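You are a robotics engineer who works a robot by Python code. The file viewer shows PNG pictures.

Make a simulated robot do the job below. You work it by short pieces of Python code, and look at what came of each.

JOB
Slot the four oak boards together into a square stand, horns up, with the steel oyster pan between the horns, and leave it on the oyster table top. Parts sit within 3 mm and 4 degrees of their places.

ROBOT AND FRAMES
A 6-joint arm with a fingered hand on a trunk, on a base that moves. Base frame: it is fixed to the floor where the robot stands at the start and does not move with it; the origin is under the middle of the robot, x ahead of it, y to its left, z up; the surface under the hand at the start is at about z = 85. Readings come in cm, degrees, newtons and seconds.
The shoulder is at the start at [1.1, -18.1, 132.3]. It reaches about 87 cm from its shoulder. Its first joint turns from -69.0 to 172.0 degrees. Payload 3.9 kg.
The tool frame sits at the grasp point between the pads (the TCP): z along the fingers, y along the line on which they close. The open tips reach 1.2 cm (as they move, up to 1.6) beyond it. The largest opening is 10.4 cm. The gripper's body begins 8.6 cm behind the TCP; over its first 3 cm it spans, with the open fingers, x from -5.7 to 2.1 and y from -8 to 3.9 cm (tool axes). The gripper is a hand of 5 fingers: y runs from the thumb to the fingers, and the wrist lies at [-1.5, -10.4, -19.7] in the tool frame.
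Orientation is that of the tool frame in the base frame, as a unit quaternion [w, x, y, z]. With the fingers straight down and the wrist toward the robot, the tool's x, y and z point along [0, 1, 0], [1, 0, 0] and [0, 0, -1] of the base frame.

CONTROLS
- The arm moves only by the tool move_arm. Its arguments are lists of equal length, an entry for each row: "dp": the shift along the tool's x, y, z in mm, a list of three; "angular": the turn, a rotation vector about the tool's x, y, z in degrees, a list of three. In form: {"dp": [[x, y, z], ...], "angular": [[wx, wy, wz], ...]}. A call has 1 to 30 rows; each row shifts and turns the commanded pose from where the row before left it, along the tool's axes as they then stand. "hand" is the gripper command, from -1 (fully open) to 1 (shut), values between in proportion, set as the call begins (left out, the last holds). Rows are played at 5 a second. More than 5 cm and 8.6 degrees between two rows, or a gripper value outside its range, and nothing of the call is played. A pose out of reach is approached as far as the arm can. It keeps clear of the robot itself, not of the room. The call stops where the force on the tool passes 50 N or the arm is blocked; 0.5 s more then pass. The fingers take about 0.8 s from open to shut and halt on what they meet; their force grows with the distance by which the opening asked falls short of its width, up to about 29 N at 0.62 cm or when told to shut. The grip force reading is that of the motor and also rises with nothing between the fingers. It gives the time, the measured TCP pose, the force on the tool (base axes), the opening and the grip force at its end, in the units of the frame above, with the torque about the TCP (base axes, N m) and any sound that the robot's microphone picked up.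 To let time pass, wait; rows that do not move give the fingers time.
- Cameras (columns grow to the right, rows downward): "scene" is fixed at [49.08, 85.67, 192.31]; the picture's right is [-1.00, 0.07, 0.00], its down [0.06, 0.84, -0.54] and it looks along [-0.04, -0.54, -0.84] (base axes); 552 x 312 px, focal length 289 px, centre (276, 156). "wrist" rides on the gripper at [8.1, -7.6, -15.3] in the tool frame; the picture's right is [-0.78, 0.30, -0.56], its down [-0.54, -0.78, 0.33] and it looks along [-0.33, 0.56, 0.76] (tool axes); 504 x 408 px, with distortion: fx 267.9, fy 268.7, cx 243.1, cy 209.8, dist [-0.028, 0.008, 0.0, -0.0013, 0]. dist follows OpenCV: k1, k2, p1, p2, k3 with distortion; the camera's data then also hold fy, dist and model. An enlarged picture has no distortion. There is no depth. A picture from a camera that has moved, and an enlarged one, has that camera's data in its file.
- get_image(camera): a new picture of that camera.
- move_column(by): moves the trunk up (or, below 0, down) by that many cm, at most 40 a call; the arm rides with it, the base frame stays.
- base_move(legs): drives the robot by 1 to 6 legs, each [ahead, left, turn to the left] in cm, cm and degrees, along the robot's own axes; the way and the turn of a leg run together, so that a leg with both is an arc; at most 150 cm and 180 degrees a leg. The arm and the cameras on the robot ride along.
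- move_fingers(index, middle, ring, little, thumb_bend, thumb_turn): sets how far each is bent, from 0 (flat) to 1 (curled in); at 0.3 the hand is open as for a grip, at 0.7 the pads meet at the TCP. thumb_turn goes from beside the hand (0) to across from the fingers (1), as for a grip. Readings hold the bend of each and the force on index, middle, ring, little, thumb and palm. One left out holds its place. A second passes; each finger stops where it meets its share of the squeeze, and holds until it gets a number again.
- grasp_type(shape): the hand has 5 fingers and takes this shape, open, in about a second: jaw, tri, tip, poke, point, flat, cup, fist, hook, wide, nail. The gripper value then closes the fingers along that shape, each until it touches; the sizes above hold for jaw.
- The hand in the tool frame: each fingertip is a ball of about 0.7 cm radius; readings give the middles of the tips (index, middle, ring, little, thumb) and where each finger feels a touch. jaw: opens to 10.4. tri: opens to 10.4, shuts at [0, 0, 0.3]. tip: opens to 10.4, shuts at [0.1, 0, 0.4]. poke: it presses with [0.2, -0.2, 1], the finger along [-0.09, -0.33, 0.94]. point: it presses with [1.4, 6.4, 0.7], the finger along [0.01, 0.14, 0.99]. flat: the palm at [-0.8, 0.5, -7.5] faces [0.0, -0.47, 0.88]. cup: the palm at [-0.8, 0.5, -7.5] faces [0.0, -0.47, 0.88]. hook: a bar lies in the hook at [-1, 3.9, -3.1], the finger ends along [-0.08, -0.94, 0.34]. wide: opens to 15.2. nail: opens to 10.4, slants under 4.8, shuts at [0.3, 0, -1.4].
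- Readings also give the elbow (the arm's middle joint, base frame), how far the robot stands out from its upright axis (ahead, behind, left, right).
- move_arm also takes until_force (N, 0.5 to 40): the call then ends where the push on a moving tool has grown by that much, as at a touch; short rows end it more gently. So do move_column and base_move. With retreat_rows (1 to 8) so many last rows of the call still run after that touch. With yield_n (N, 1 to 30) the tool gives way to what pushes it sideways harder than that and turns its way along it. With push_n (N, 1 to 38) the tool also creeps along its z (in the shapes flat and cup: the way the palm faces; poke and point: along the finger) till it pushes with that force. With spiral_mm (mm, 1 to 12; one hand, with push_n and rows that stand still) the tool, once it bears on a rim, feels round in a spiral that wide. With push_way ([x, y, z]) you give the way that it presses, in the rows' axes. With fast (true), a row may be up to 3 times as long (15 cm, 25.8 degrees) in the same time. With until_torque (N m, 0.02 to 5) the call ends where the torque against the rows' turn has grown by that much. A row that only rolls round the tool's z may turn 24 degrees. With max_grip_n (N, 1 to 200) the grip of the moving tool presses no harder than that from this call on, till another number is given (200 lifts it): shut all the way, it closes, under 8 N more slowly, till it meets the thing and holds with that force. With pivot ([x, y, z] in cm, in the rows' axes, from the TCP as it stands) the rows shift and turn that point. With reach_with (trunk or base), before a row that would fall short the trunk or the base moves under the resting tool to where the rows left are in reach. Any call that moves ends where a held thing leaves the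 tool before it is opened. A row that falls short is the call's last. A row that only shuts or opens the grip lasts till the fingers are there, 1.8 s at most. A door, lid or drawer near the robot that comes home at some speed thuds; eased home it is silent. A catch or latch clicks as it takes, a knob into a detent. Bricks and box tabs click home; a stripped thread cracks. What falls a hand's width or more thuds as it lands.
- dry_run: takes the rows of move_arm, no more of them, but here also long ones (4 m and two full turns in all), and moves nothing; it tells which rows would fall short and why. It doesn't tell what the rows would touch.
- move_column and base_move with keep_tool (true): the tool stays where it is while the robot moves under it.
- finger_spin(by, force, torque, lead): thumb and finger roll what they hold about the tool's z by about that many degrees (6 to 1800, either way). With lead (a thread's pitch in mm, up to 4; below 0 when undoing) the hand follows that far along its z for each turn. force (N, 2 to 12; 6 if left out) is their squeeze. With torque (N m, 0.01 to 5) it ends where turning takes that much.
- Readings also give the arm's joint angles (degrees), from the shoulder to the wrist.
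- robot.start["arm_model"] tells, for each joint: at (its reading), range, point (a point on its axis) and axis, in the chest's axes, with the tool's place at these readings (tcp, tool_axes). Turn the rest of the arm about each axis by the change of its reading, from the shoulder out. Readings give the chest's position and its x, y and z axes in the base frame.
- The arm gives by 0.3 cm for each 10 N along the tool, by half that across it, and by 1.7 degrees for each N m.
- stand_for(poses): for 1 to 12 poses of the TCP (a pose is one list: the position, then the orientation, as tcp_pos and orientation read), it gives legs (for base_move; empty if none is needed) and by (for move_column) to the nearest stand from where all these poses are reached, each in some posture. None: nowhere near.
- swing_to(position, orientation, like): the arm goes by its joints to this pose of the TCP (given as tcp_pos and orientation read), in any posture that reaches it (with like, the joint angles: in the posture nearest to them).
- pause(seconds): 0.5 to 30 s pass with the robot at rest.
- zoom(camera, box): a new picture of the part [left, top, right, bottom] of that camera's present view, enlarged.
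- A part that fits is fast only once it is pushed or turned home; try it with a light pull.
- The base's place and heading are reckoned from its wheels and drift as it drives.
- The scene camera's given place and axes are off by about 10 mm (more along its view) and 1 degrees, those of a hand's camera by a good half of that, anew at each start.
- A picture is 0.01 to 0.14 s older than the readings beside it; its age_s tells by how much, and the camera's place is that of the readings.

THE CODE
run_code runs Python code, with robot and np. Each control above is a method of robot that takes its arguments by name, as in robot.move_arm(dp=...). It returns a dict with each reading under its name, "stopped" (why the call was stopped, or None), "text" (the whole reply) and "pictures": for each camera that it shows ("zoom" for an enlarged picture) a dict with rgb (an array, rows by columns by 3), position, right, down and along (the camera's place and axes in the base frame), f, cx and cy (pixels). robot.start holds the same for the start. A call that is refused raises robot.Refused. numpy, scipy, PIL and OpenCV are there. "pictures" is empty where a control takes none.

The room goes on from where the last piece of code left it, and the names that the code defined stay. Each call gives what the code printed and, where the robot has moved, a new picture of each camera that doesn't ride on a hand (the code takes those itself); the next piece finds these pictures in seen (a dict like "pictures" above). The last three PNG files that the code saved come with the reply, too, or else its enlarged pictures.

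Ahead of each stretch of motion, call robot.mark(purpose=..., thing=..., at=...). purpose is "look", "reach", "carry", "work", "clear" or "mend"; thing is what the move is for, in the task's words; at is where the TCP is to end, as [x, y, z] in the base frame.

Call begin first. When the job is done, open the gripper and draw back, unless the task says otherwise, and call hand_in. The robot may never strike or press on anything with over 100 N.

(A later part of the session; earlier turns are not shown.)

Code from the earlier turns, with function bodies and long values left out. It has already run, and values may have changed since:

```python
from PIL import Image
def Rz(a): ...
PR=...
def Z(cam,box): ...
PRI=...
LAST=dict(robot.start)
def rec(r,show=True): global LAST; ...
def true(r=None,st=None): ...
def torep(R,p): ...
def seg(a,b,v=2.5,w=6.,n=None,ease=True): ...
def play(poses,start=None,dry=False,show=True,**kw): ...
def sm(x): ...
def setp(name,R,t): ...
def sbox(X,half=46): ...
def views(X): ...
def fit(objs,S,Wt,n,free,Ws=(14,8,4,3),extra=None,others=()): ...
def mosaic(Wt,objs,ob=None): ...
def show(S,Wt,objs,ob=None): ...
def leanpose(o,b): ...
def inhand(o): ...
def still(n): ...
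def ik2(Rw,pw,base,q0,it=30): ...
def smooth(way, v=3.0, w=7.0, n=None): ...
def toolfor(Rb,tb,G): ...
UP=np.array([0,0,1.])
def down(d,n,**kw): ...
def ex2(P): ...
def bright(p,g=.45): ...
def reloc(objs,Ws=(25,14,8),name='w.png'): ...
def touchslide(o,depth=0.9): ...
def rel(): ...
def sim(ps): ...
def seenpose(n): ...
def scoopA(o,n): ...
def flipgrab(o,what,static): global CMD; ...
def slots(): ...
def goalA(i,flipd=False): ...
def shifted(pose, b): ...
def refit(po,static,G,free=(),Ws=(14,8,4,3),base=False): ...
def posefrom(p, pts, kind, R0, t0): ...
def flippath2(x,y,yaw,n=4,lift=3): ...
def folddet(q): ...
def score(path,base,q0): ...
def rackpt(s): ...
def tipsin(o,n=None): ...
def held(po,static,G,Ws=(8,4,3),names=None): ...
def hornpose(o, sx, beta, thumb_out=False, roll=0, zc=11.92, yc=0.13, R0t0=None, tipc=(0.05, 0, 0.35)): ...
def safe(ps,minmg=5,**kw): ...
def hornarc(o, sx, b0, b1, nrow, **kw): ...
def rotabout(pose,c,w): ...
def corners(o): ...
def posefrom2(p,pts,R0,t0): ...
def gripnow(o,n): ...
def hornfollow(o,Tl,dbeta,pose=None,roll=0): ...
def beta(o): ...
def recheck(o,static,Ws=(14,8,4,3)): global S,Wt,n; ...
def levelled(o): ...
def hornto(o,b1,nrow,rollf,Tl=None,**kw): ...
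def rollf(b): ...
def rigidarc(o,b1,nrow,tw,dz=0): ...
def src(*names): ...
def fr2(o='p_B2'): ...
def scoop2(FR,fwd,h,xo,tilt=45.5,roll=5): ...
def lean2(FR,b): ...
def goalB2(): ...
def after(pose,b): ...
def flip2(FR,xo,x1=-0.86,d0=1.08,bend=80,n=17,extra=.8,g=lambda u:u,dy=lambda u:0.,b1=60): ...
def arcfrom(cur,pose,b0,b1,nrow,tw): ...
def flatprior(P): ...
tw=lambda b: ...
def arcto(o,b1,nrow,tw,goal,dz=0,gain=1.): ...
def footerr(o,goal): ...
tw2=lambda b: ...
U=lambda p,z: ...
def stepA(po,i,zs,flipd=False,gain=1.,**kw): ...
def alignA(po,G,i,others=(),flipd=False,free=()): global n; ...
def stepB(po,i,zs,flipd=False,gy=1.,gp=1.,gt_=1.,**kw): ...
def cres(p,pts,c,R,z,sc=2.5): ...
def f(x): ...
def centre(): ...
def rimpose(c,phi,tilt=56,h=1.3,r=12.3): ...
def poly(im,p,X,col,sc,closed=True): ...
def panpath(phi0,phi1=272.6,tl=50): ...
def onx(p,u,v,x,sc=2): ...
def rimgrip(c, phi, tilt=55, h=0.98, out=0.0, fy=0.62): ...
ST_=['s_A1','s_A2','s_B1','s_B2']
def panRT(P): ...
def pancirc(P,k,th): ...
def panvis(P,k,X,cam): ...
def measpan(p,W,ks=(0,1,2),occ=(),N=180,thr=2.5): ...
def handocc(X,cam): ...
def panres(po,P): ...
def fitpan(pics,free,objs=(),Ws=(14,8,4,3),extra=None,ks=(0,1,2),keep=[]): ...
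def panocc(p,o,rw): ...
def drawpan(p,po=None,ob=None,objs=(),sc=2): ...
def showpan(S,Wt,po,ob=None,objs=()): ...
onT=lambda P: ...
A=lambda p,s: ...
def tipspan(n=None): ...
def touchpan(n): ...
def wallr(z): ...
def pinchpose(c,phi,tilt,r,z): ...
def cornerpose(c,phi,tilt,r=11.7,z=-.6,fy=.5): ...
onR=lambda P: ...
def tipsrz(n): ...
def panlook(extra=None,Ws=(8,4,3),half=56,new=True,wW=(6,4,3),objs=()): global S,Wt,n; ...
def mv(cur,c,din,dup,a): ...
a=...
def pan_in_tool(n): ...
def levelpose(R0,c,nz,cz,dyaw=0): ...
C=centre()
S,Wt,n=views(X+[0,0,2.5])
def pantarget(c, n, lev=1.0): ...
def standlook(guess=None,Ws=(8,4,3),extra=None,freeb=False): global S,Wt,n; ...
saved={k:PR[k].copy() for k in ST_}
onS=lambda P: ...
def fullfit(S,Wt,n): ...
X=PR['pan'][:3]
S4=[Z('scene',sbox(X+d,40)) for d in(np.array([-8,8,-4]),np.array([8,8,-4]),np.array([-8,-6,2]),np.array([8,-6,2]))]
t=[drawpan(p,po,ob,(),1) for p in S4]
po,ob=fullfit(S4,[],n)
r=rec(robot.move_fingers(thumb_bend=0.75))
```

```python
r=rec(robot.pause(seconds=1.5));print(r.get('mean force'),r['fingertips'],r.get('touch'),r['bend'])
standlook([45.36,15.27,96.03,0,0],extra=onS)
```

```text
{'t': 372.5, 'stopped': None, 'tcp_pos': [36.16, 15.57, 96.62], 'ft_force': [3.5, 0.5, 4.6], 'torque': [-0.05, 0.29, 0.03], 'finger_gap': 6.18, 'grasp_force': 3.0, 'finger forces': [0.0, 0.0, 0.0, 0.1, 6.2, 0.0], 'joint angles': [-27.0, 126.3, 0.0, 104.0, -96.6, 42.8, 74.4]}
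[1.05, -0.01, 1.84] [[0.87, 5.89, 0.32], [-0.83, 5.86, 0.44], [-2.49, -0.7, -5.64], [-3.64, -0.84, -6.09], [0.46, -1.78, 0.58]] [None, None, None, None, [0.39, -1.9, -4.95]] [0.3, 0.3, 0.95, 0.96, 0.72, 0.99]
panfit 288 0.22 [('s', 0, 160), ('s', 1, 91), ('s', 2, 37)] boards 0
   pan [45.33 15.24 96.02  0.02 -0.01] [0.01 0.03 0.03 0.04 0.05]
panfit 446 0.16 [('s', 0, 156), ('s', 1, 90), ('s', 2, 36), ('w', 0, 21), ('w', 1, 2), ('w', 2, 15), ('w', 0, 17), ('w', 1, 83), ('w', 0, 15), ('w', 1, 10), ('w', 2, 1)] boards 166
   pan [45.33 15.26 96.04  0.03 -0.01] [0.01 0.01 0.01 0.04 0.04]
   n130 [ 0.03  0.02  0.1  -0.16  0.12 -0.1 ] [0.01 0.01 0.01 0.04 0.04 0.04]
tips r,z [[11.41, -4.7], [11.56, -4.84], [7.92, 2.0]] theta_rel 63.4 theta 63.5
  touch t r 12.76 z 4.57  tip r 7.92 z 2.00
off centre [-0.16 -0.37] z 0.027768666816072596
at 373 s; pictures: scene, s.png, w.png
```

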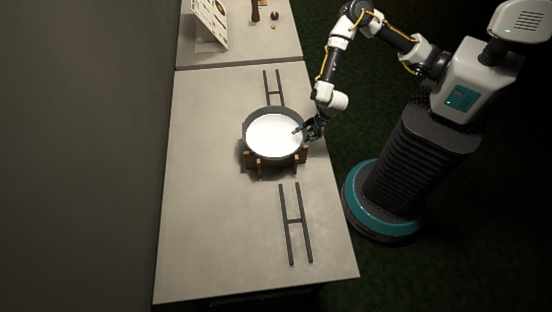

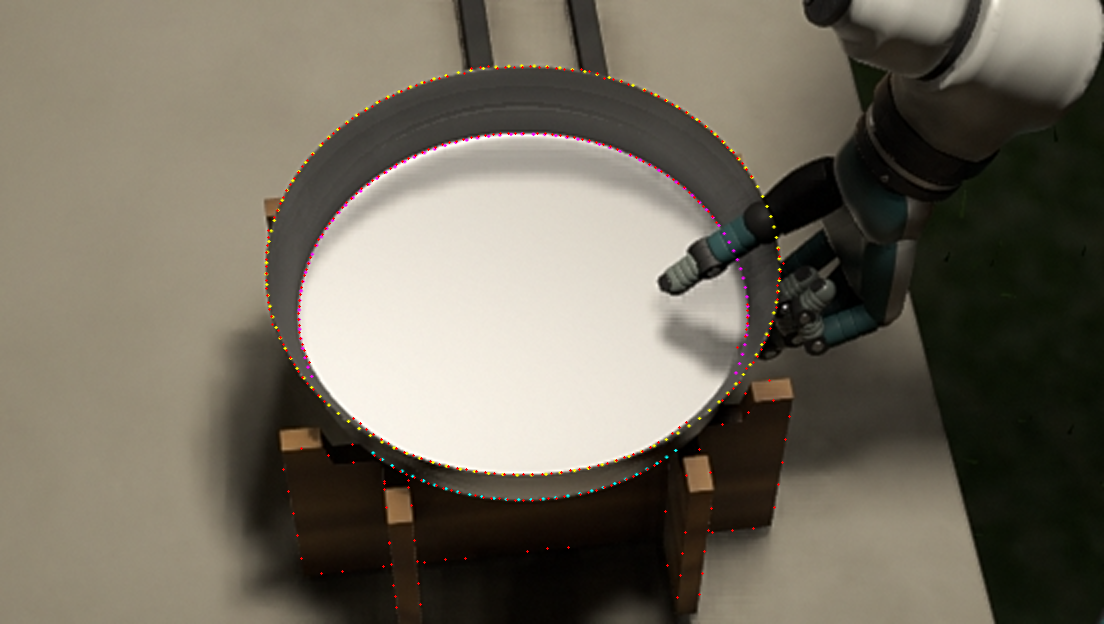

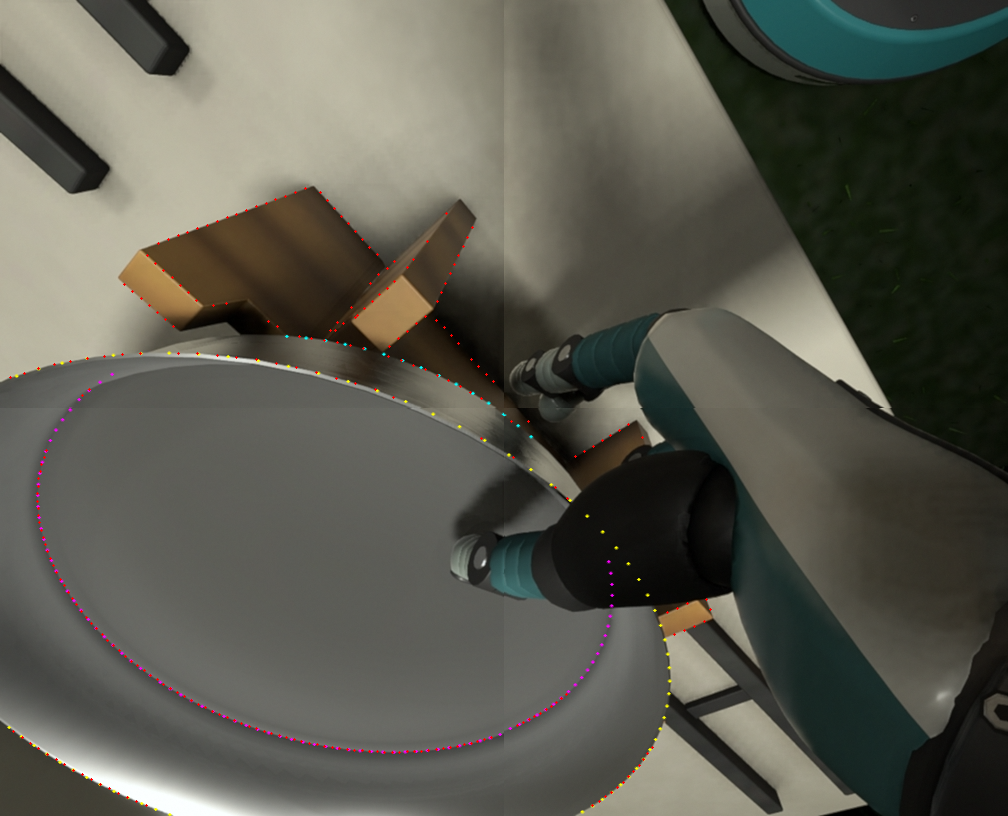

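```python
robot.mark(purpose='mend',thing='steel oyster pan',at=LAST['tcp_pos'])
r=rec(robot.move_arm(**still(10),hand=1,max_grip_n=5));print(r.get('mean force'),r['fingertips'],r.get('touch'),r['bend'])
standlook([45.33,15.27,96.03,0,0])
```

```text
{'t': 377.5, 'stopped': None, 'tcp_pos': [36.1, 15.55, 96.71], 'ft_force': [2.0, -1.2, 4.3], 'torque': [0.02, 0.38, 0.01], 'finger_gap': 0.32, 'grasp_force': 4.5, 'finger forces': [5.2, 2.4, 0.0, 0.0, 11.3, 0.1], 'joint angles': [-26.9, 126.0, 0.0, 104.0, -96.3, 42.9, 73.9]}
[2.55, -1.1, 5.11] [[0.87, 1.15, 0.47], [-0.81, 1.12, 0.41], [-2.47, -0.48, -6.39], [-3.74, -0.56, -6.91], [0.08, -0.66, 0.36]] [[1.09, 1.71, -1.77], [-0.86, 0.61, 0.08], None, None, [0.07, -1.84, -5.01]] [0.65, 0.67, 1.0, 1.0, 0.71, 1.0]
panfit 279 0.21 [('s', 0, 154), ('s', 1, 91), ('s', 2, 34)] boards 0
   pan [45.2  15.38 96.24  0.26 -0.5 ] [0.01 0.09 0.11 0.14 0.14]
panfit 443 0.15 [('s', 0, 151), ('s', 1, 95), ('s', 2, 36), ('w', 0, 20), ('w', 1, 3), ('w', 2, 14), ('w', 0, 15), ('w', 1, 82), ('w', 0, 15), ('w', 1, 11), ('w', 2, 1)] boards 153
   pan [45.2  15.26 96.1   0.07 -0.4 ] [0.01 0.01 0.01 0.06 0.07]
   n131 [ 0.12 -0.03 -0.   -0.13  0.11  0.01] [0.02 0.02 0.02 0.05 0.06 0.05]
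tips r,z [[9.07, -0.54], [9.49, -0.59], [8.52, 1.06]] theta_rel 62.6 theta 63.0
  touch i r 11.28 z 0.00  tip r 9.07 z -0.54
  touch m r 9.57 z 0.01  tip r 9.49 z -0.59
  touch t r 12.69 z 4.58  tip r 8.52 z 1.06
off centre [-0.29 -0.37] z 0.087963202694894
at 378 s; pictures: scene, s.png, w.png
```

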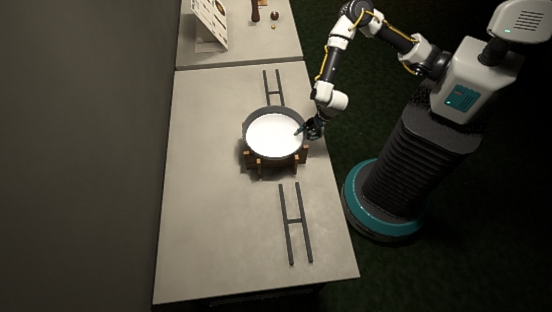

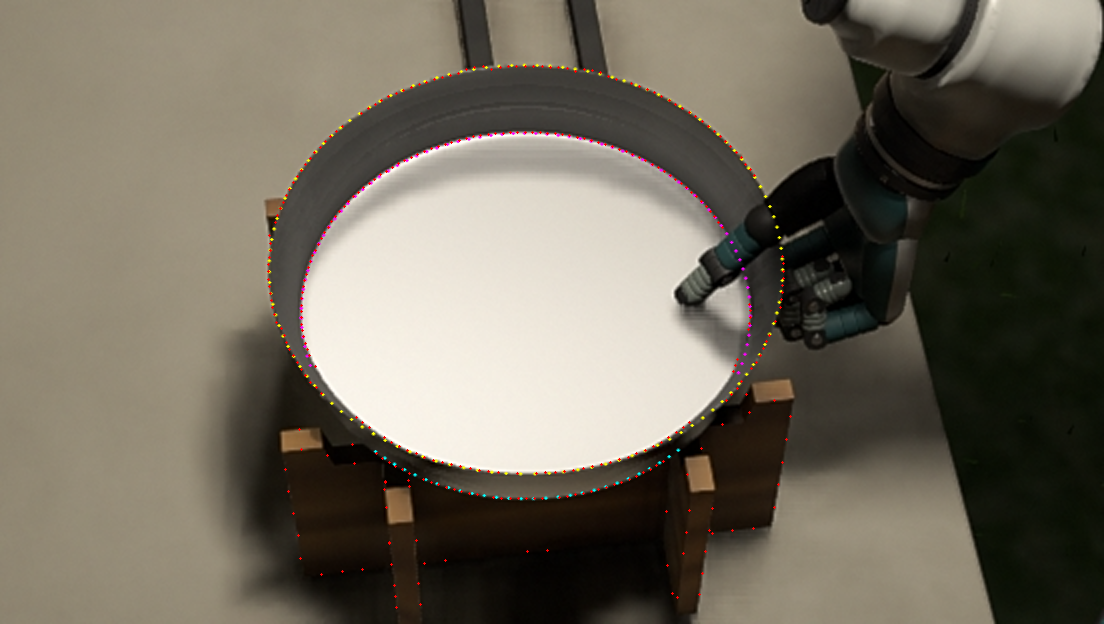

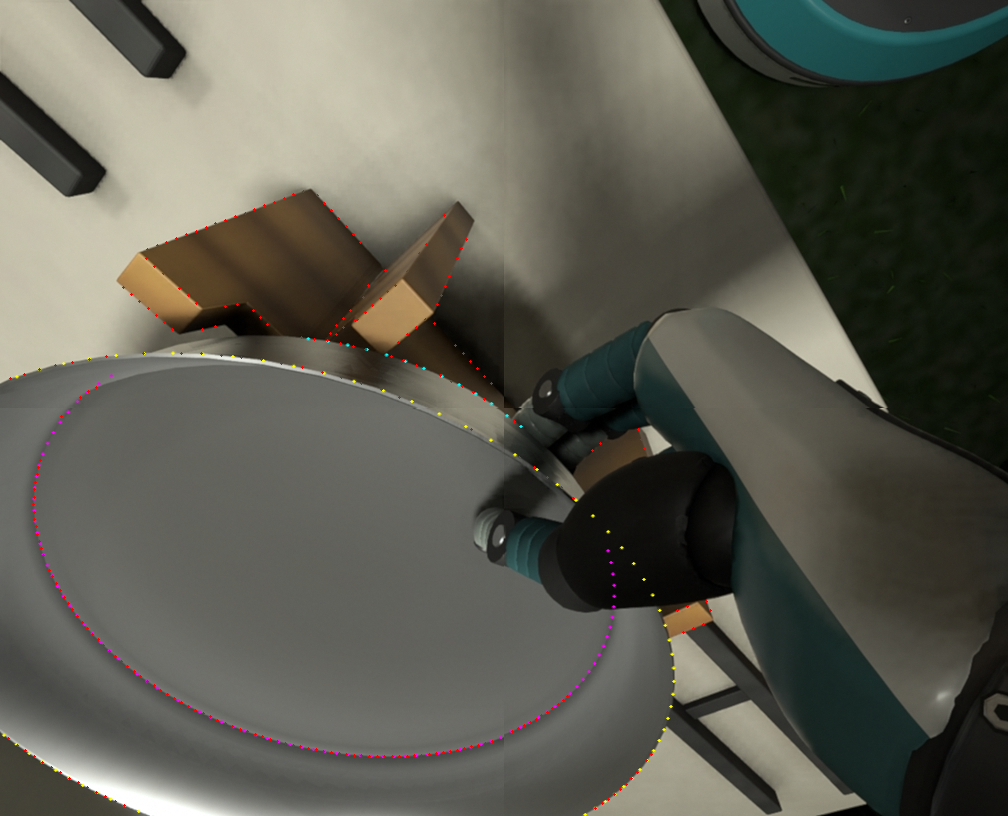

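```python
cur=true();g=(cur[0],cur[1]+np.array([.36,.45,.16]))
ps=seg(cur,g,n=4)
robot.mark(purpose='mend',thing='steel oyster pan',at=[float(x) for x in torep(*g)[1]])
r=play(ps+[ps[-1]]*3);print(r.get('mean force'),r['fingertips'],r.get('touch'))
standlook([45.45,15.55,96.1,0,-.3])
```

```text
{'t': 379.0, 'stopped': None, 'tcp_pos': [36.26, 15.86, 96.69], 'ft_force': [-1.7, -3.3, 4.6], 'torque': [0.02, 0.34, 0.02], 'finger_gap': 0.32, 'grasp_force': 4.7, 'finger forces': [5.6, 2.6, 0.0, 0.1, 10.7, 0.0], 'joint angles': [-28.0, 127.2, 0.0, 102.9, -94.7, 41.8, 73.4]}
[-2.06, -2.48, 3.29] [[0.87, 1.15, 0.47], [-0.81, 1.12, 0.41], [-2.47, -0.48, -6.39], [-3.74, -0.56, -6.91], [0.08, -0.66, 0.36]] [[1.1, 1.7, -1.7], [-0.85, 0.58, 0.08], None, None, [0.16, -1.95, -5.13]]
panfit 280 0.2 [('s', 0, 153), ('s', 1, 91), ('s', 2, 36)] boards 0
   pan [45.35 15.51 96.16  0.22 -0.12] [0.01 0.09 0.11 0.14 0.15]
panfit 447 0.17 [('s', 0, 154), ('s', 1, 90), ('s', 2, 38), ('w', 0, 21), ('w', 1, 3), ('w', 2, 15), ('w', 0, 17), ('w', 1, 82), ('w', 0, 14), ('w', 1, 11), ('w', 2, 2)] boards 140
   pan [45.35 15.36 95.98  0.09 -0.07] [0.01 0.01 0.01 0.06 0.07]
   n132 [ 0.06 -0.12  0.03 -0.11  0.14 -0.02] [0.02 0.02 0.02 0.06 0.06 0.06]
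tips r,z [[9.11, -0.47], [9.55, -0.52], [8.58, 1.14]] theta_rel 62.8 theta 62.9
  touch i r 11.25 z 0.05  tip r 9.11 z -0.47
  touch m r 9.62 z 0.11  tip r 9.55 z -0.52
  touch t r 12.80 z 4.80  tip r 8.58 z 1.14
off centre [-0.14 -0.27] z -0.026217724104171225
at 379 s; pictures: scene, s.png, w.png
```

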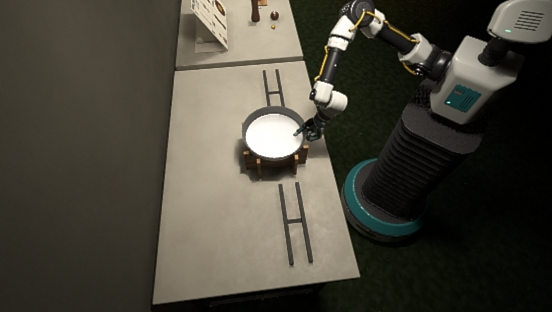

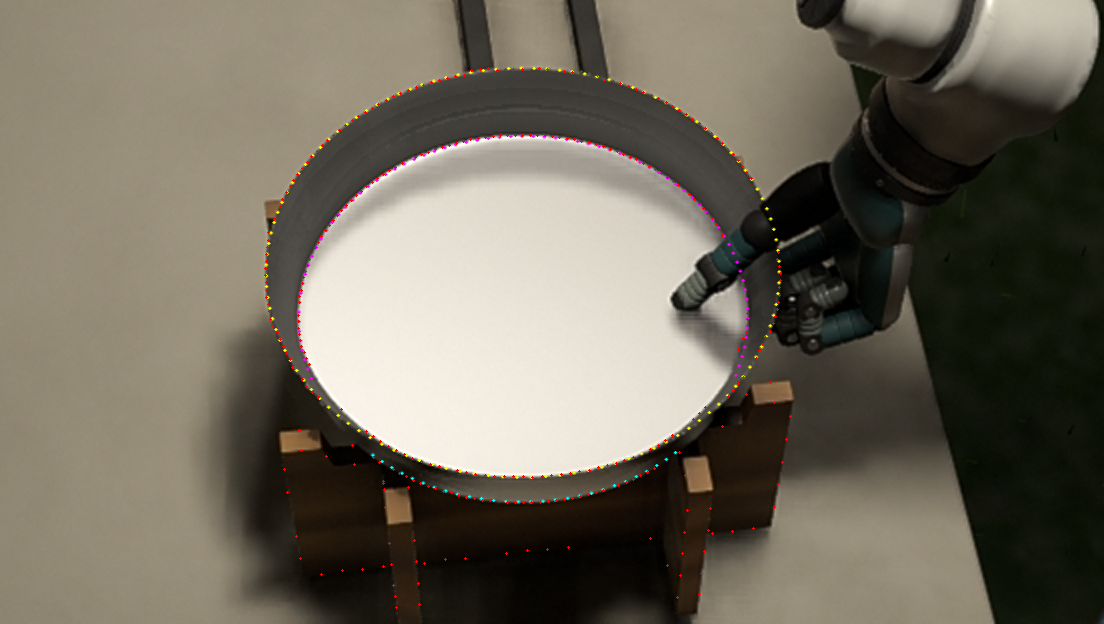

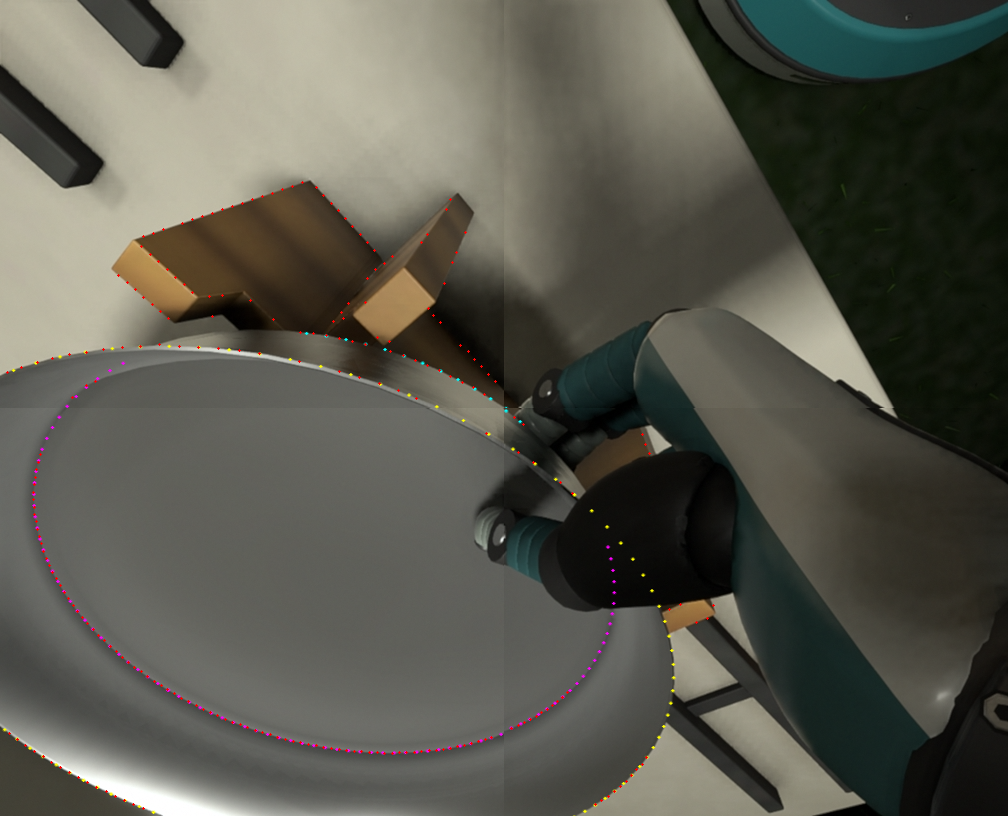

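```python
cur=true();g=(cur[0],cur[1]+np.array([.10,.36,.10]))
ps=seg(cur,g,n=3)
robot.mark(purpose='mend',thing='steel oyster pan',at=[float(x) for x in torep(*g)[1]])
r=play(ps+[ps[-1]]*3);print(r.get('mean force'),r['fingertips'],r.get('touch'))
standlook([45.45,15.55,96.05,0,0])
X=PR['pan'][:3]
S4=[Z('scene',sbox(X+d,40)) for d in(np.array([-8,8,-4]),np.array([8,8,-4]),np.array([-8,-6,2]),np.array([8,-6,2]))]
po,ob=fullfit(S4,Wt,n)
```

```text
{'t': 380.3, 'stopped': None, 'tcp_pos': [36.58, 16.42, 96.62], 'ft_force': [-0.9, -2.0, -0.5], 'torque': [0.01, 0.33, -0.01], 'finger_gap': 0.32, 'grasp_force': 5.1, 'finger forces': [6.1, 3.0, 0.0, 0.1, 9.3, 0.0], 'joint angles': [-28.9, 128.7, 0.0, 102.3, -93.7, 40.8, 73.5]}
[-0.38, -2.04, 0.07] [[0.96, 1.28, 0.55], [-0.91, 1.1, 0.38], [-2.47, -0.48, -6.39], [-3.74, -0.56, -6.91], [-0.05, -0.5, 0.23]] [[1.13, 1.77, -1.82], [-0.92, 0.75, 0.23], None, None, [0.2, -1.81, -5.16]]
panfit 283 0.21 [('s', 0, 154), ('s', 1, 92), ('s', 2, 37)] boards 0
   pan [45.59 15.8  96.16  0.22 -0.12] [0.01 0.09 0.11 0.14 0.15]
panfit 449 0.19 [('s', 0, 155), ('s', 1, 93), ('s', 2, 37), ('w', 0, 20), ('w', 1, 3), ('w', 2, 15), ('w', 0, 18), ('w', 1, 79), ('w', 0, 18), ('w', 1, 10), ('w', 2, 1)] boards 147
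   pan [45.59 15.64 95.97  0.1  -0.04] [0.01 0.01 0.01 0.06 0.07]
   n133 [-0.04 -0.14  0.08 -0.11  0.2   0.1 ] [0.02 0.02 0.02 0.05 0.06 0.05]
tips r,z [[9.11, -0.63], [9.68, -0.52], [8.87, 1.03]] theta_rel 63.0 theta 63.0
  touch i r 11.40 z 0.02  tip r 9.11 z -0.63
  touch m r 9.67 z -0.14  tip r 9.68 z -0.52
  touch t r 12.94 z 4.66  tip r 8.87 z 1.03
off centre [0.1  0.01] z -0.04026853529150287
panfit 619 0.25 [('s', 0, 48), ('s', 1, 6), ('s', 2, 34), ('s', 0, 50), ('s', 1, 7), ('s', 2, 35), ('s', 0, 64), ('s', 1, 62), ('s', 0, 70), ('s', 1, 75), ('w', 0, 22), ('w', 1, 3), ('w', 2, 16), ('w', 0, 18), ('w', 1, 82), ('w', 0, 17), ('w', 1, 9), ('w', 2, 1)] boards 236
   pan [45.58 15.69 96.03  0.08 -0.04] [0.01 0.01 0.02 0.03 0.04]
   n133 [-0.07 -0.04  0.13 -0.11  0.17 -0.  ] [0.02 0.03 0.02 0.04 0.04 0.09]
   s_A1 [ 53.07  16.03 -87.22] [0.04 0.15 0.19]
   s_A2 [37.96 15.32 92.27] [0.01 0.02 0.08]
   s_B1 [45.19 23.23  2.7 ] [0.01 0.02 0.1 ]
   s_B2 [45.89  8.18  2.4 ] [0.06 0.05 0.26]
centre [45.53 15.69] off [0.05 0.  ]
at 380 s; pictures: scene, s.png, w.png
```

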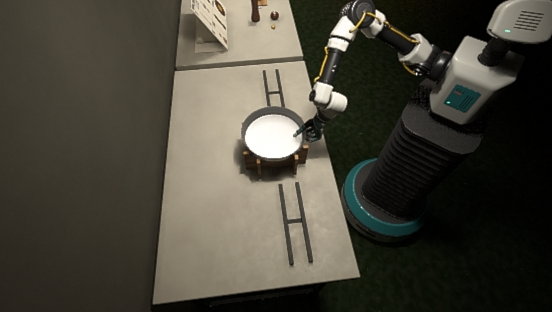

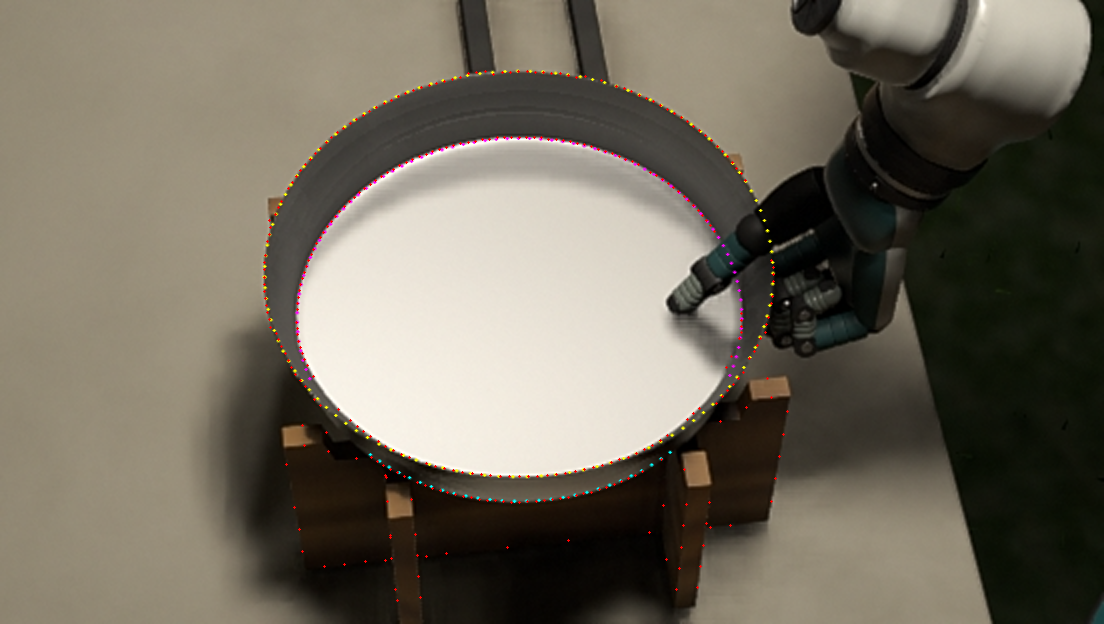

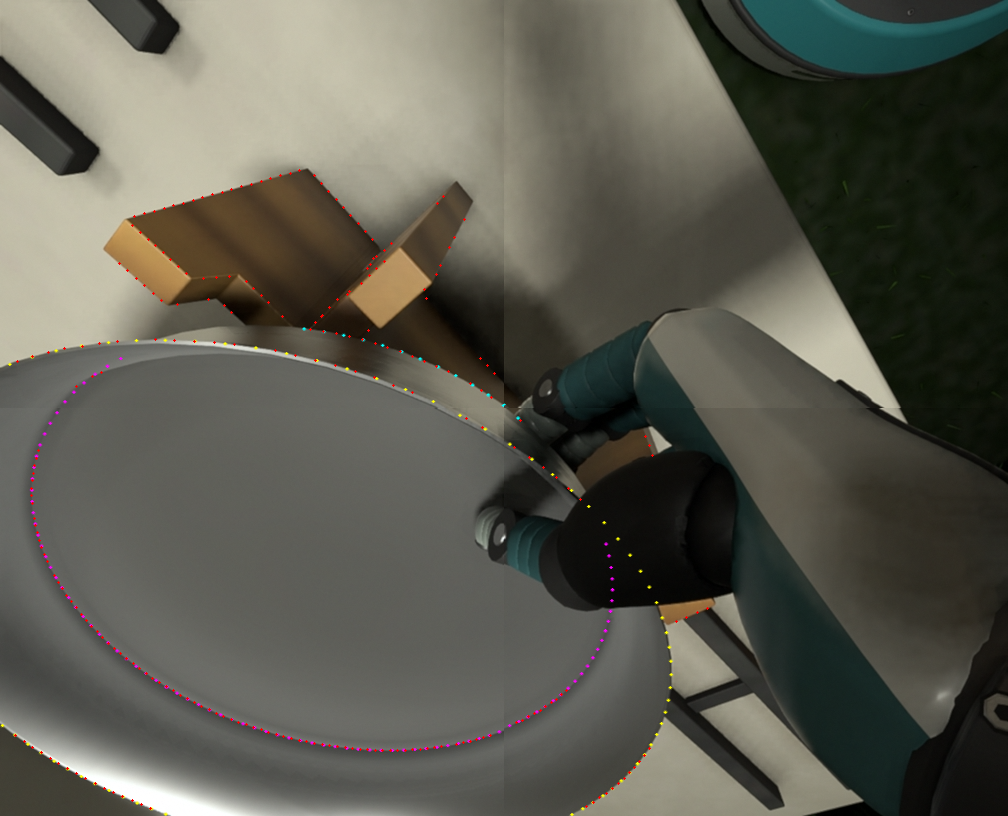

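```python
robot.mark(purpose='clear',thing='steel oyster pan',at=LAST['tcp_pos'])
r=rec(robot.move_arm(**still(3),hand=-1));print(r.get('mean force'),r['fingertips'],r.get('touch'),r.get('sound'))
standlook([45.55,15.65,96.03,0,0],extra=onS)
X=PR['pan'][:3]
S4=[Z('scene',sbox(X+d,40)) for d in(np.array([-8,8,-4]),np.array([8,8,-4]),np.array([-8,-6,2]),np.array([8,-6,2]))]
po,ob=fullfit(S4,Wt,n)
```

```text
{'t': 385.9, 'stopped': None, 'tcp_pos': [36.63, 16.47, 96.65], 'ft_force': [0.0, -0.7, 0.1], 'torque': [-0.03, 0.03, 0.01], 'finger_gap': 9.91, 'grasp_force': 0.0, 'finger forces': [0.0, 0.0, 0.0, 0.0, 0.0, 0.0], 'joint angles': [-29.0, 129.0, 0.0, 102.5, -94.6, 40.6, 74.5]}
[-0.03, -0.17, -0.01] [[0.88, 5.93, 0.32], [-0.9, 5.92, 0.37], [-2.54, -0.76, -5.56], [-3.56, -0.82, -6.23], [-0.01, -5.9, 0.14]] None None
panfit 288 0.26 [('s', 0, 156), ('s', 1, 92), ('s', 2, 40)] boards 0
   pan [45.59 15.64 96.03  0.01 -0.01] [0.01 0.03 0.03 0.04 0.05]
panfit 447 0.15 [('s', 0, 155), ('s', 1, 91), ('s', 2, 37), ('w', 0, 21), ('w', 1, 4), ('w', 2, 15), ('w', 0, 19), ('w', 1, 81), ('w', 0, 16), ('w', 1, 7), ('w', 2, 1)] boards 150
   pan [45.59 15.65 96.05  0.01 -0.04] [0.01 0.01 0.01 0.04 0.04]
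   n134 [ 0.1  -0.01  0.07 -0.12  0.13 -0.23] [0.01 0.01 0.02 0.04 0.04 0.05]
tips r,z [[11.04, -4.75], [11.36, -4.88], [6.58, 5.85]] theta_rel 63.7 theta 63.7
off centre [ 0.06 -0.04] z 0.038786428674399076
panfit 620 0.24 [('s', 0, 56), ('s', 1, 6), ('s', 2, 35), ('s', 0, 52), ('s', 1, 8), ('s', 2, 33), ('s', 0, 61), ('s', 1, 60), ('s', 0, 71), ('s', 1, 73), ('w', 0, 21), ('w', 1, 3), ('w', 2, 14), ('w', 0, 19), ('w', 1, 81), ('w', 0, 19), ('w', 1, 7), ('w', 2, 1)] boards 237
   pan [45.58 15.62 96.03  0.06 -0.06] [0.01 0.01 0.02 0.03 0.04]
   n134 [ 0.11 -0.09  0.02 -0.05  0.1  -0.12] [0.02 0.03 0.02 0.04 0.04 0.09]
   s_A1 [ 53.09  16.04 -87.17] [0.04 0.15 0.18]
   s_A2 [37.95 15.32 92.26] [0.01 0.02 0.08]
   s_B1 [45.19 23.15  2.62] [0.01 0.02 0.08]
   s_B2 [45.83  8.18  2.68] [0.06 0.04 0.17]
centre [45.52 15.67] off [ 0.07 -0.05]
at 386 s; pictures: scene, s.png, w.png
```

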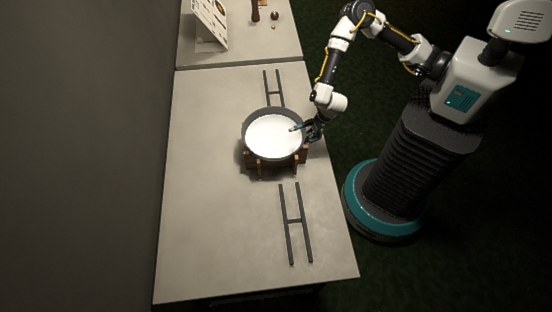

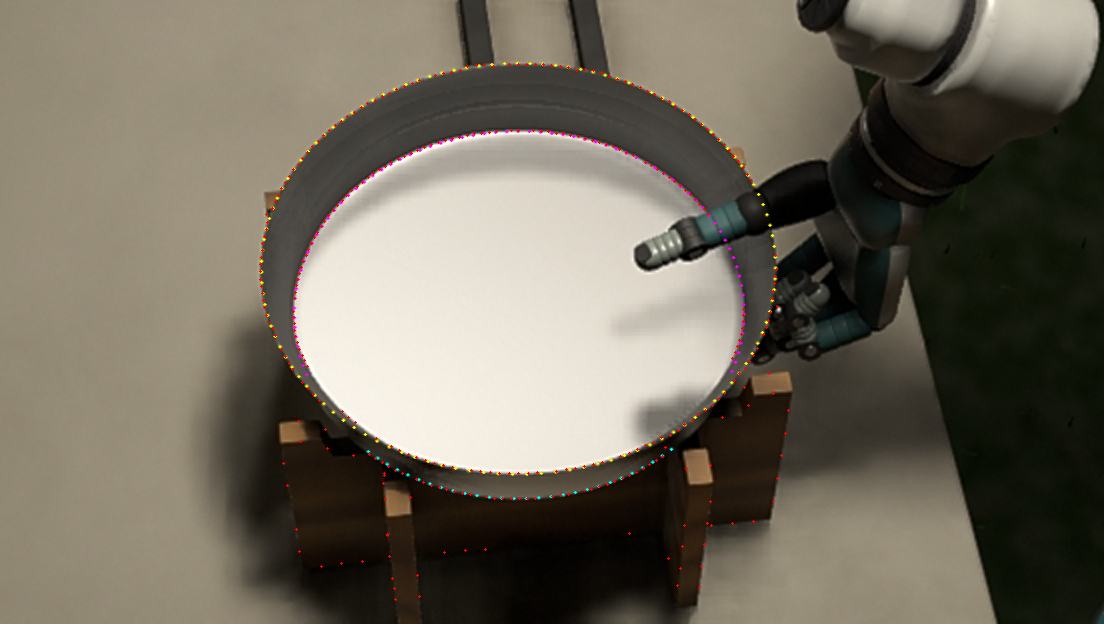

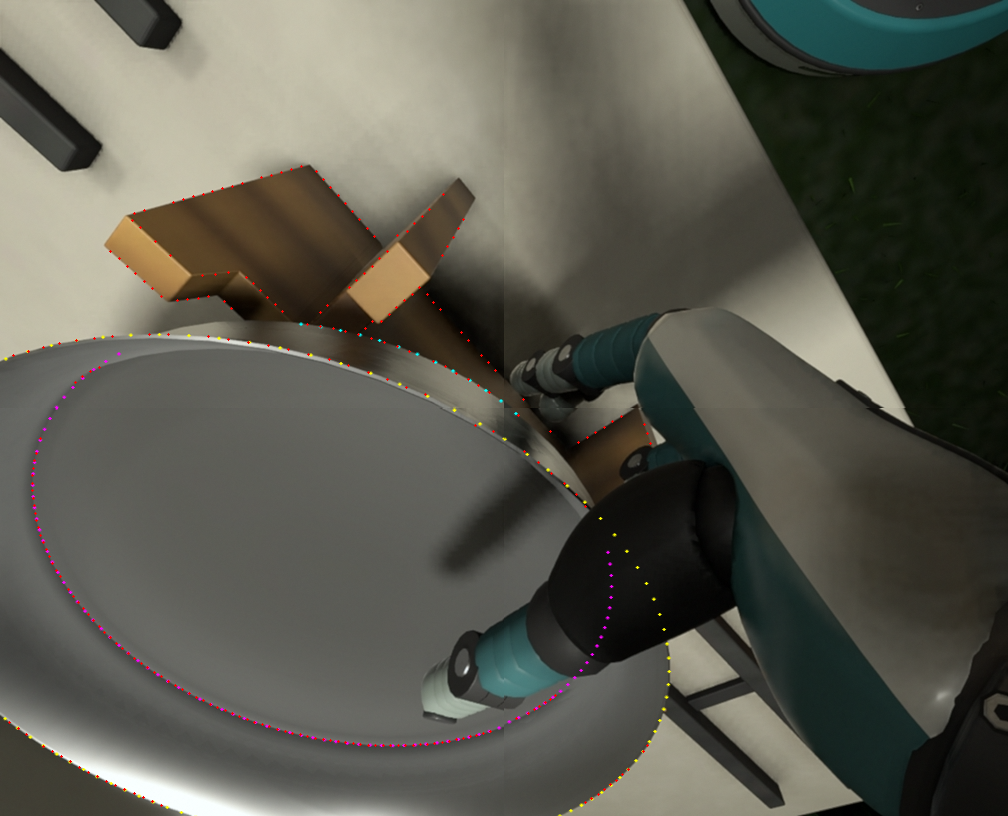

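```python
cur=true();Eo=Rz(190)@np.array([1.,0,0]);AXo=np.cross(UP,Eo)
def bk(o,u,a=0):
    R,p=rotabout(cur,cur[1],-AXo*a);return R,p+Eo*o+UP*u
way=[cur,bk(2.2,1.1),bk(8,3.2),bk(16,9,6)]
ps=smooth(way,v=2.2,w=4);mg,qs=sim(ps);fd=[round(float(folddet(q)),1) for q in qs]
print(len(ps),mg,fd,play(ps,dry=True)[:60])
assert min(fd)>10 and mg>5
robot.mark(purpose='clear',thing='steel oyster pan',at=[float(x) for x in torep(*way[-1])[1]])
r=safe(ps,hand=-1,max_grip_n=200);print(r.get('touch'),r.get('sound'))
X=PR['pan'][:3];S,Wt,n=views(X+[0,0,2.5]);PR[n]=np.zeros(6)
S4=[Z('scene',sbox(X+d,40)) for d in(np.array([-8,8,-4]),np.array([8,8,-4]),np.array([-8,-6,2]),np.array([8,-6,2]))]
po,ob=fitpan(S4+Wt,['pan',n],objs=ST_,Ws=(8,4,3),extra=onS)
po,ob=fullfit(S4,Wt,n)
a=robot.zoom(camera='scene',box=sbox(X+[-2,0,-3],70))['pictures']['zoom']['rgb'];Image.fromarray(a).resize((1104,624),Image.LANCZOS).save('s.png')
t=[drawpan(p,po,ob,(),1) for p in Wt];Image.fromarray(np.vstack([np.hstack(t[:2]),np.hstack(t[2:])])).save('w.png')
```

```text
12 8.77523143798163 [14.0, 12.9, 11.4, 9.8, 8.2, 6.8, 5.8, 5.1, 4.6, 4.4, 4.4, 4.4] every row is in reach
fingertips at the last pose, as now be
Traceback (most recent call last):
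  File "code210", line 7, in <module>
    assert min(fd)>10 and mg>5
           ^^^^^^^^^^^^^^^^^^^
AssertionError
at 386 s; pictures: scene
```

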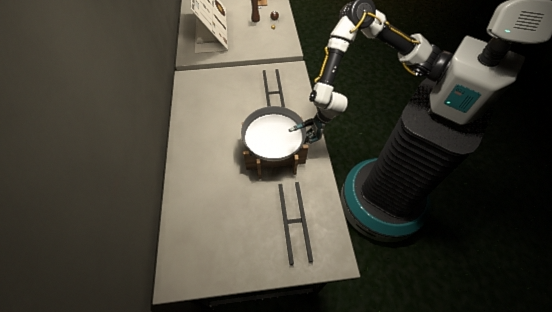

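```python
for a1,a2,a3,yw in [(2,10,22,0),(3,14,28,0),(2,10,22,-10),(3,14,28,-10),(3,14,28,-20)]:
    def bk2(o,u,a,y):
        R,p=bk(o,u,a);return Rz(y)@R,p
    way=[cur,bk2(2.2,1.2,a1,0),bk2(8,4.2,a2,yw*.4),bk2(14,11,a3,yw)]
    ps=smooth(way,v=2.2,w=4);mg,qs=sim(ps);fd=[round(float(folddet(q)),1) for q in qs]
    tips=np.array(LAST['fingertips']);cl=[]
    for R,p in ps:
        T=tips@R.T+p-PR['pan'][:3];rr=np.hypot(T[:,0],T[:,1]);cl.append((round(rr[4],1),round(T[4,2],1),round(rr[0],1),round(T[0,2],1)))
    print(a1,a2,a3,yw,len(ps),round(mg,1),fd);print('   ',[tuple(map(float,c)) for c in cl[:8]])
```

```text
2 10 22 0 12 17.1 [14.2, 13.3, 12.3, 11.2, 10.2, 9.5, 9.2, 9.0, 9.2, 9.5, 10.0, 10.4]
    [(7.3, 6.2, 11.9, -4.4), (8.1, 6.7, 12.9, -3.8), (9.2, 7.3, 14.3, -3.1), (10.5, 7.9, 16.0, -2.3), (12.0, 8.6, 17.9, -1.4), (13.3, 9.4, 19.7, -0.3), (14.6, 10.3, 21.4, 1.0), (15.7, 11.4, 22.9, 2.4)]
3 14 28 0 12 17.3 [14.3, 13.5, 12.7, 11.9, 11.3, 10.9, 10.8, 10.9, 11.2, 11.6, 12.2, 12.6]
    [(7.3, 6.2, 11.9, -4.4), (8.1, 6.6, 13.0, -3.8), (9.1, 7.2, 14.4, -3.0), (10.3, 7.8, 16.2, -2.2), (11.7, 8.4, 18.2, -1.2), (13.0, 9.1, 20.1, -0.1), (14.2, 10.0, 21.8, 1.3), (15.3, 11.1, 23.3, 2.7)]
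2 10 22 -10 12 17.1 [14.2, 13.3, 12.3, 11.5, 11.0, 10.6, 10.5, 10.5, 10.7, 11.1, 11.5, 11.9]
    [(7.3, 6.2, 11.9, -4.4), (8.1, 6.7, 12.9, -3.8), (9.2, 7.3, 14.3, -3.1), (10.5, 7.9, 16.0, -2.3), (11.9, 8.6, 17.9, -1.4), (13.3, 9.4, 19.8, -0.3), (14.5, 10.3, 21.5, 1.0), (15.6, 11.4, 23.1, 2.4)]
3 14 28 -10 12 17.3 [14.3, 13.5, 12.7, 12.2, 11.9, 11.9, 11.9, 12.0, 12.3, 12.8, 13.3, 13.7]
    [(7.3, 6.2, 11.9, -4.4), (8.1, 6.6, 13.0, -3.8), (9.1, 7.2, 14.4, -3.0), (10.3, 7.8, 16.2, -2.2), (11.7, 8.4, 18.2, -1.2), (13.0, 9.1, 20.2, -0.1), (14.1, 10.0, 21.9, 1.3), (15.2, 11.1, 23.5, 2.7)]
3 14 28 -20 13 17.3 [14.3, 13.5, 12.8, 12.4, 12.5, 12.7, 12.9, 13.1, 13.3, 13.7, 14.0, 14.4, 14.7]
    [(7.3, 6.2, 11.9, -4.3), (8.1, 6.7, 13.0, -3.8), (9.0, 7.2, 14.3, -3.1), (10.1, 7.7, 15.9, -2.3), (11.2, 8.2, 17.7, -1.5), (12.4, 8.8, 19.5, -0.5), (13.5, 9.5, 21.1, 0.6), (14.5, 10.4, 22.6, 1.9)]
at 386 s; pictures: none, as the robot has not moved
```

```python
way=[cur,bk2(2.2,1.2,3,0),bk2(8,4.2,14,-4),bk2(15,12,28,-10)]
ps=smooth(way,v=2.2,w=4);mg,qs=sim(ps);fd=[round(float(folddet(q)),1) for q in qs]
assert min(fd)>10 and mg>5
robot.mark(purpose='clear',thing='steel oyster pan',at=[float(x) for x in torep(*way[-1])[1]])
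r=safe(ps,hand=-1,max_grip_n=200);print(r.get('touch'),r.get('sound'))
X=PR['pan'][:3];S,Wt,n=views(X+[0,0,2.5]);PR[n]=np.zeros(6)
S4=[Z('scene',sbox(X+d,40)) for d in(np.array([-8,8,-4]),np.array([8,8,-4]),np.array([-8,-6,2]),np.array([8,-6,2]))]
po,ob=fitpan(S4+Wt,['pan',n],objs=ST_,Ws=(8,4,3),extra=onS)
po,ob=fullfit(S4,Wt,n)
a=robot.zoom(camera='scene',box=sbox(X+[-2,0,-3],70))['pictures']['zoom']['rgb'];Image.fromarray(a).resize((1104,624),Image.LANCZOS).save('s.png')
t=[drawpan(p,po,ob,(),1) for p in Wt];Image.fromarray(np.vstack([np.hstack(t[:2]),np.hstack(t[2:])])).save('w.png')
```

```text
{'t': 389.5, 'stopped': None, 'tcp_pos': [21.83, 13.6, 108.75], 'ft_force': [-0.4, 1.2, 0.4], 'torque': [0.0, 0.0, 0.01], 'finger_gap': 9.91, 'grasp_force': 0.0, 'finger forces': [0.0, 0.0, 0.0, 0.0, 0.0, 0.0], 'joint angles': [-1.1, 123.0, 0.0, 111.0, -60.0, 76.8, 63.5]}
None None
panfit 560 0.3 [('s', 0, 52), ('s', 1, 9), ('s', 2, 36), ('s', 0, 50), ('s', 1, 6), ('s', 2, 32), ('s', 0, 72), ('s', 1, 72), ('s', 0, 72), ('s', 1, 73), ('w', 0, 46), ('w', 1, 19), ('w', 2, 21)] boards 214
   pan [45.57 15.63 96.03  0.08 -0.06] [0.01 0.01 0.01 0.03 0.04]
   n135 [ 0.03 -0.03  0.01 -0.03  0.07 -0.03] [0.04 0.04 0.04 0.06 0.06 0.06]
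panfit 554 0.29 [('s', 0, 49), ('s', 1, 10), ('s', 2, 33), ('s', 0, 49), ('s', 1, 7), ('s', 2, 32), ('s', 0, 69), ('s', 1, 70), ('s', 0, 72), ('s', 1, 74), ('w', 0, 47), ('w', 1, 16), ('w', 2, 26)] boards 218
   pan [45.58 15.63 96.03  0.08 -0.06] [0.01 0.02 0.02 0.03 0.04]
   n135 [ 0.02 -0.04  0.03 -0.05  0.06 -0.02] [0.04 0.05 0.05 0.07 0.07 0.09]
   s_A1 [ 53.08  16.04 -87.19] [0.04 0.15 0.19]
   s_A2 [37.96 15.29 92.32] [0.02 0.03 0.1 ]
   s_B1 [45.19 23.15  2.65] [0.01 0.02 0.09]
   s_B2 [45.81  8.15  2.63] [0.13 0.04 0.2 ]
centre [45.51 15.66] off [ 0.07 -0.03]
at 390 s; pictures: scene, s.png, w.png
```

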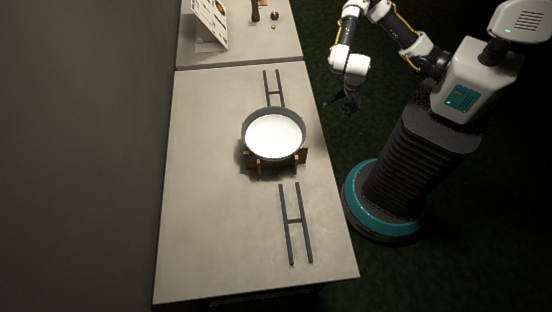

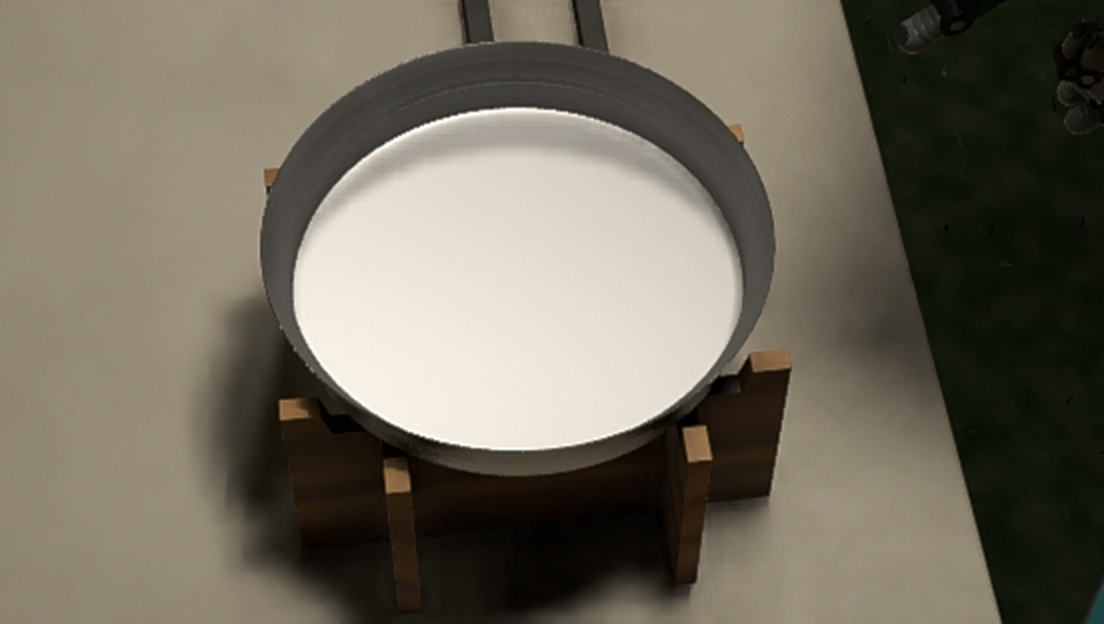

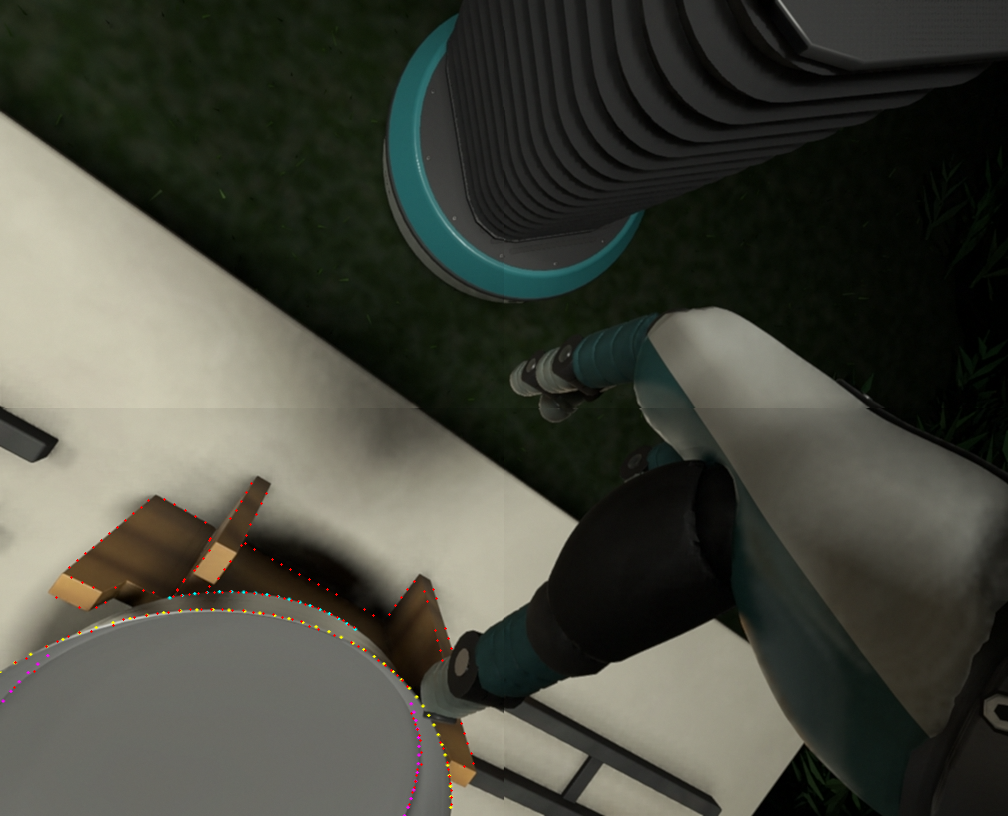

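```python
a=robot.start['pictures']['scene']['rgb'];b=robot.get_image(camera='scene')['pictures']['scene']['rgb']
im=np.hstack([a[:,140:400],b[:,140:400]]);Image.fromarray(im).resize((im.shape[1]*2,im.shape[0]*2),Image.LANCZOS).save('c.png')
Cc=centre()
for o in ST_:
    d=Rz(-2.6)[:2,:2]@(PR[o][:2]-Cc[:2]);print(o,d.round(2),round((PR[o][2]-2.6+45)%90-45,2))
```

```text
s_A1 [7.58 0.04] 0.21
s_A2 [-7.56 -0.02] -0.28
s_B1 [0.02 7.5 ] 0.05
s_B2 [-0.04 -7.51] 0.03
at 390 s; pictures: c.png
```

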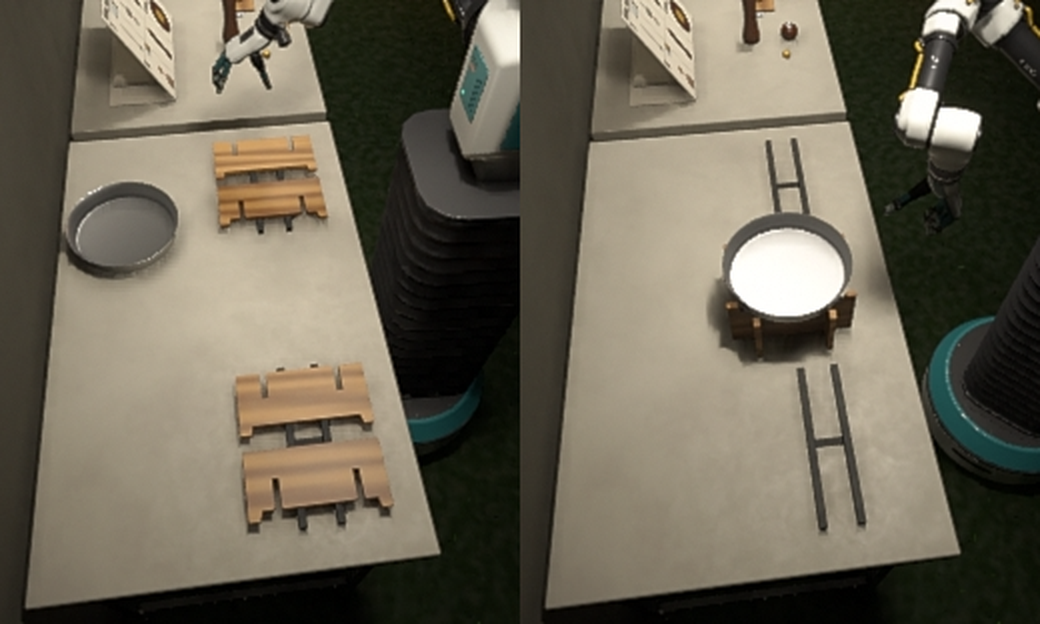

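Request:
hand_in()

```text
Handed in.
```

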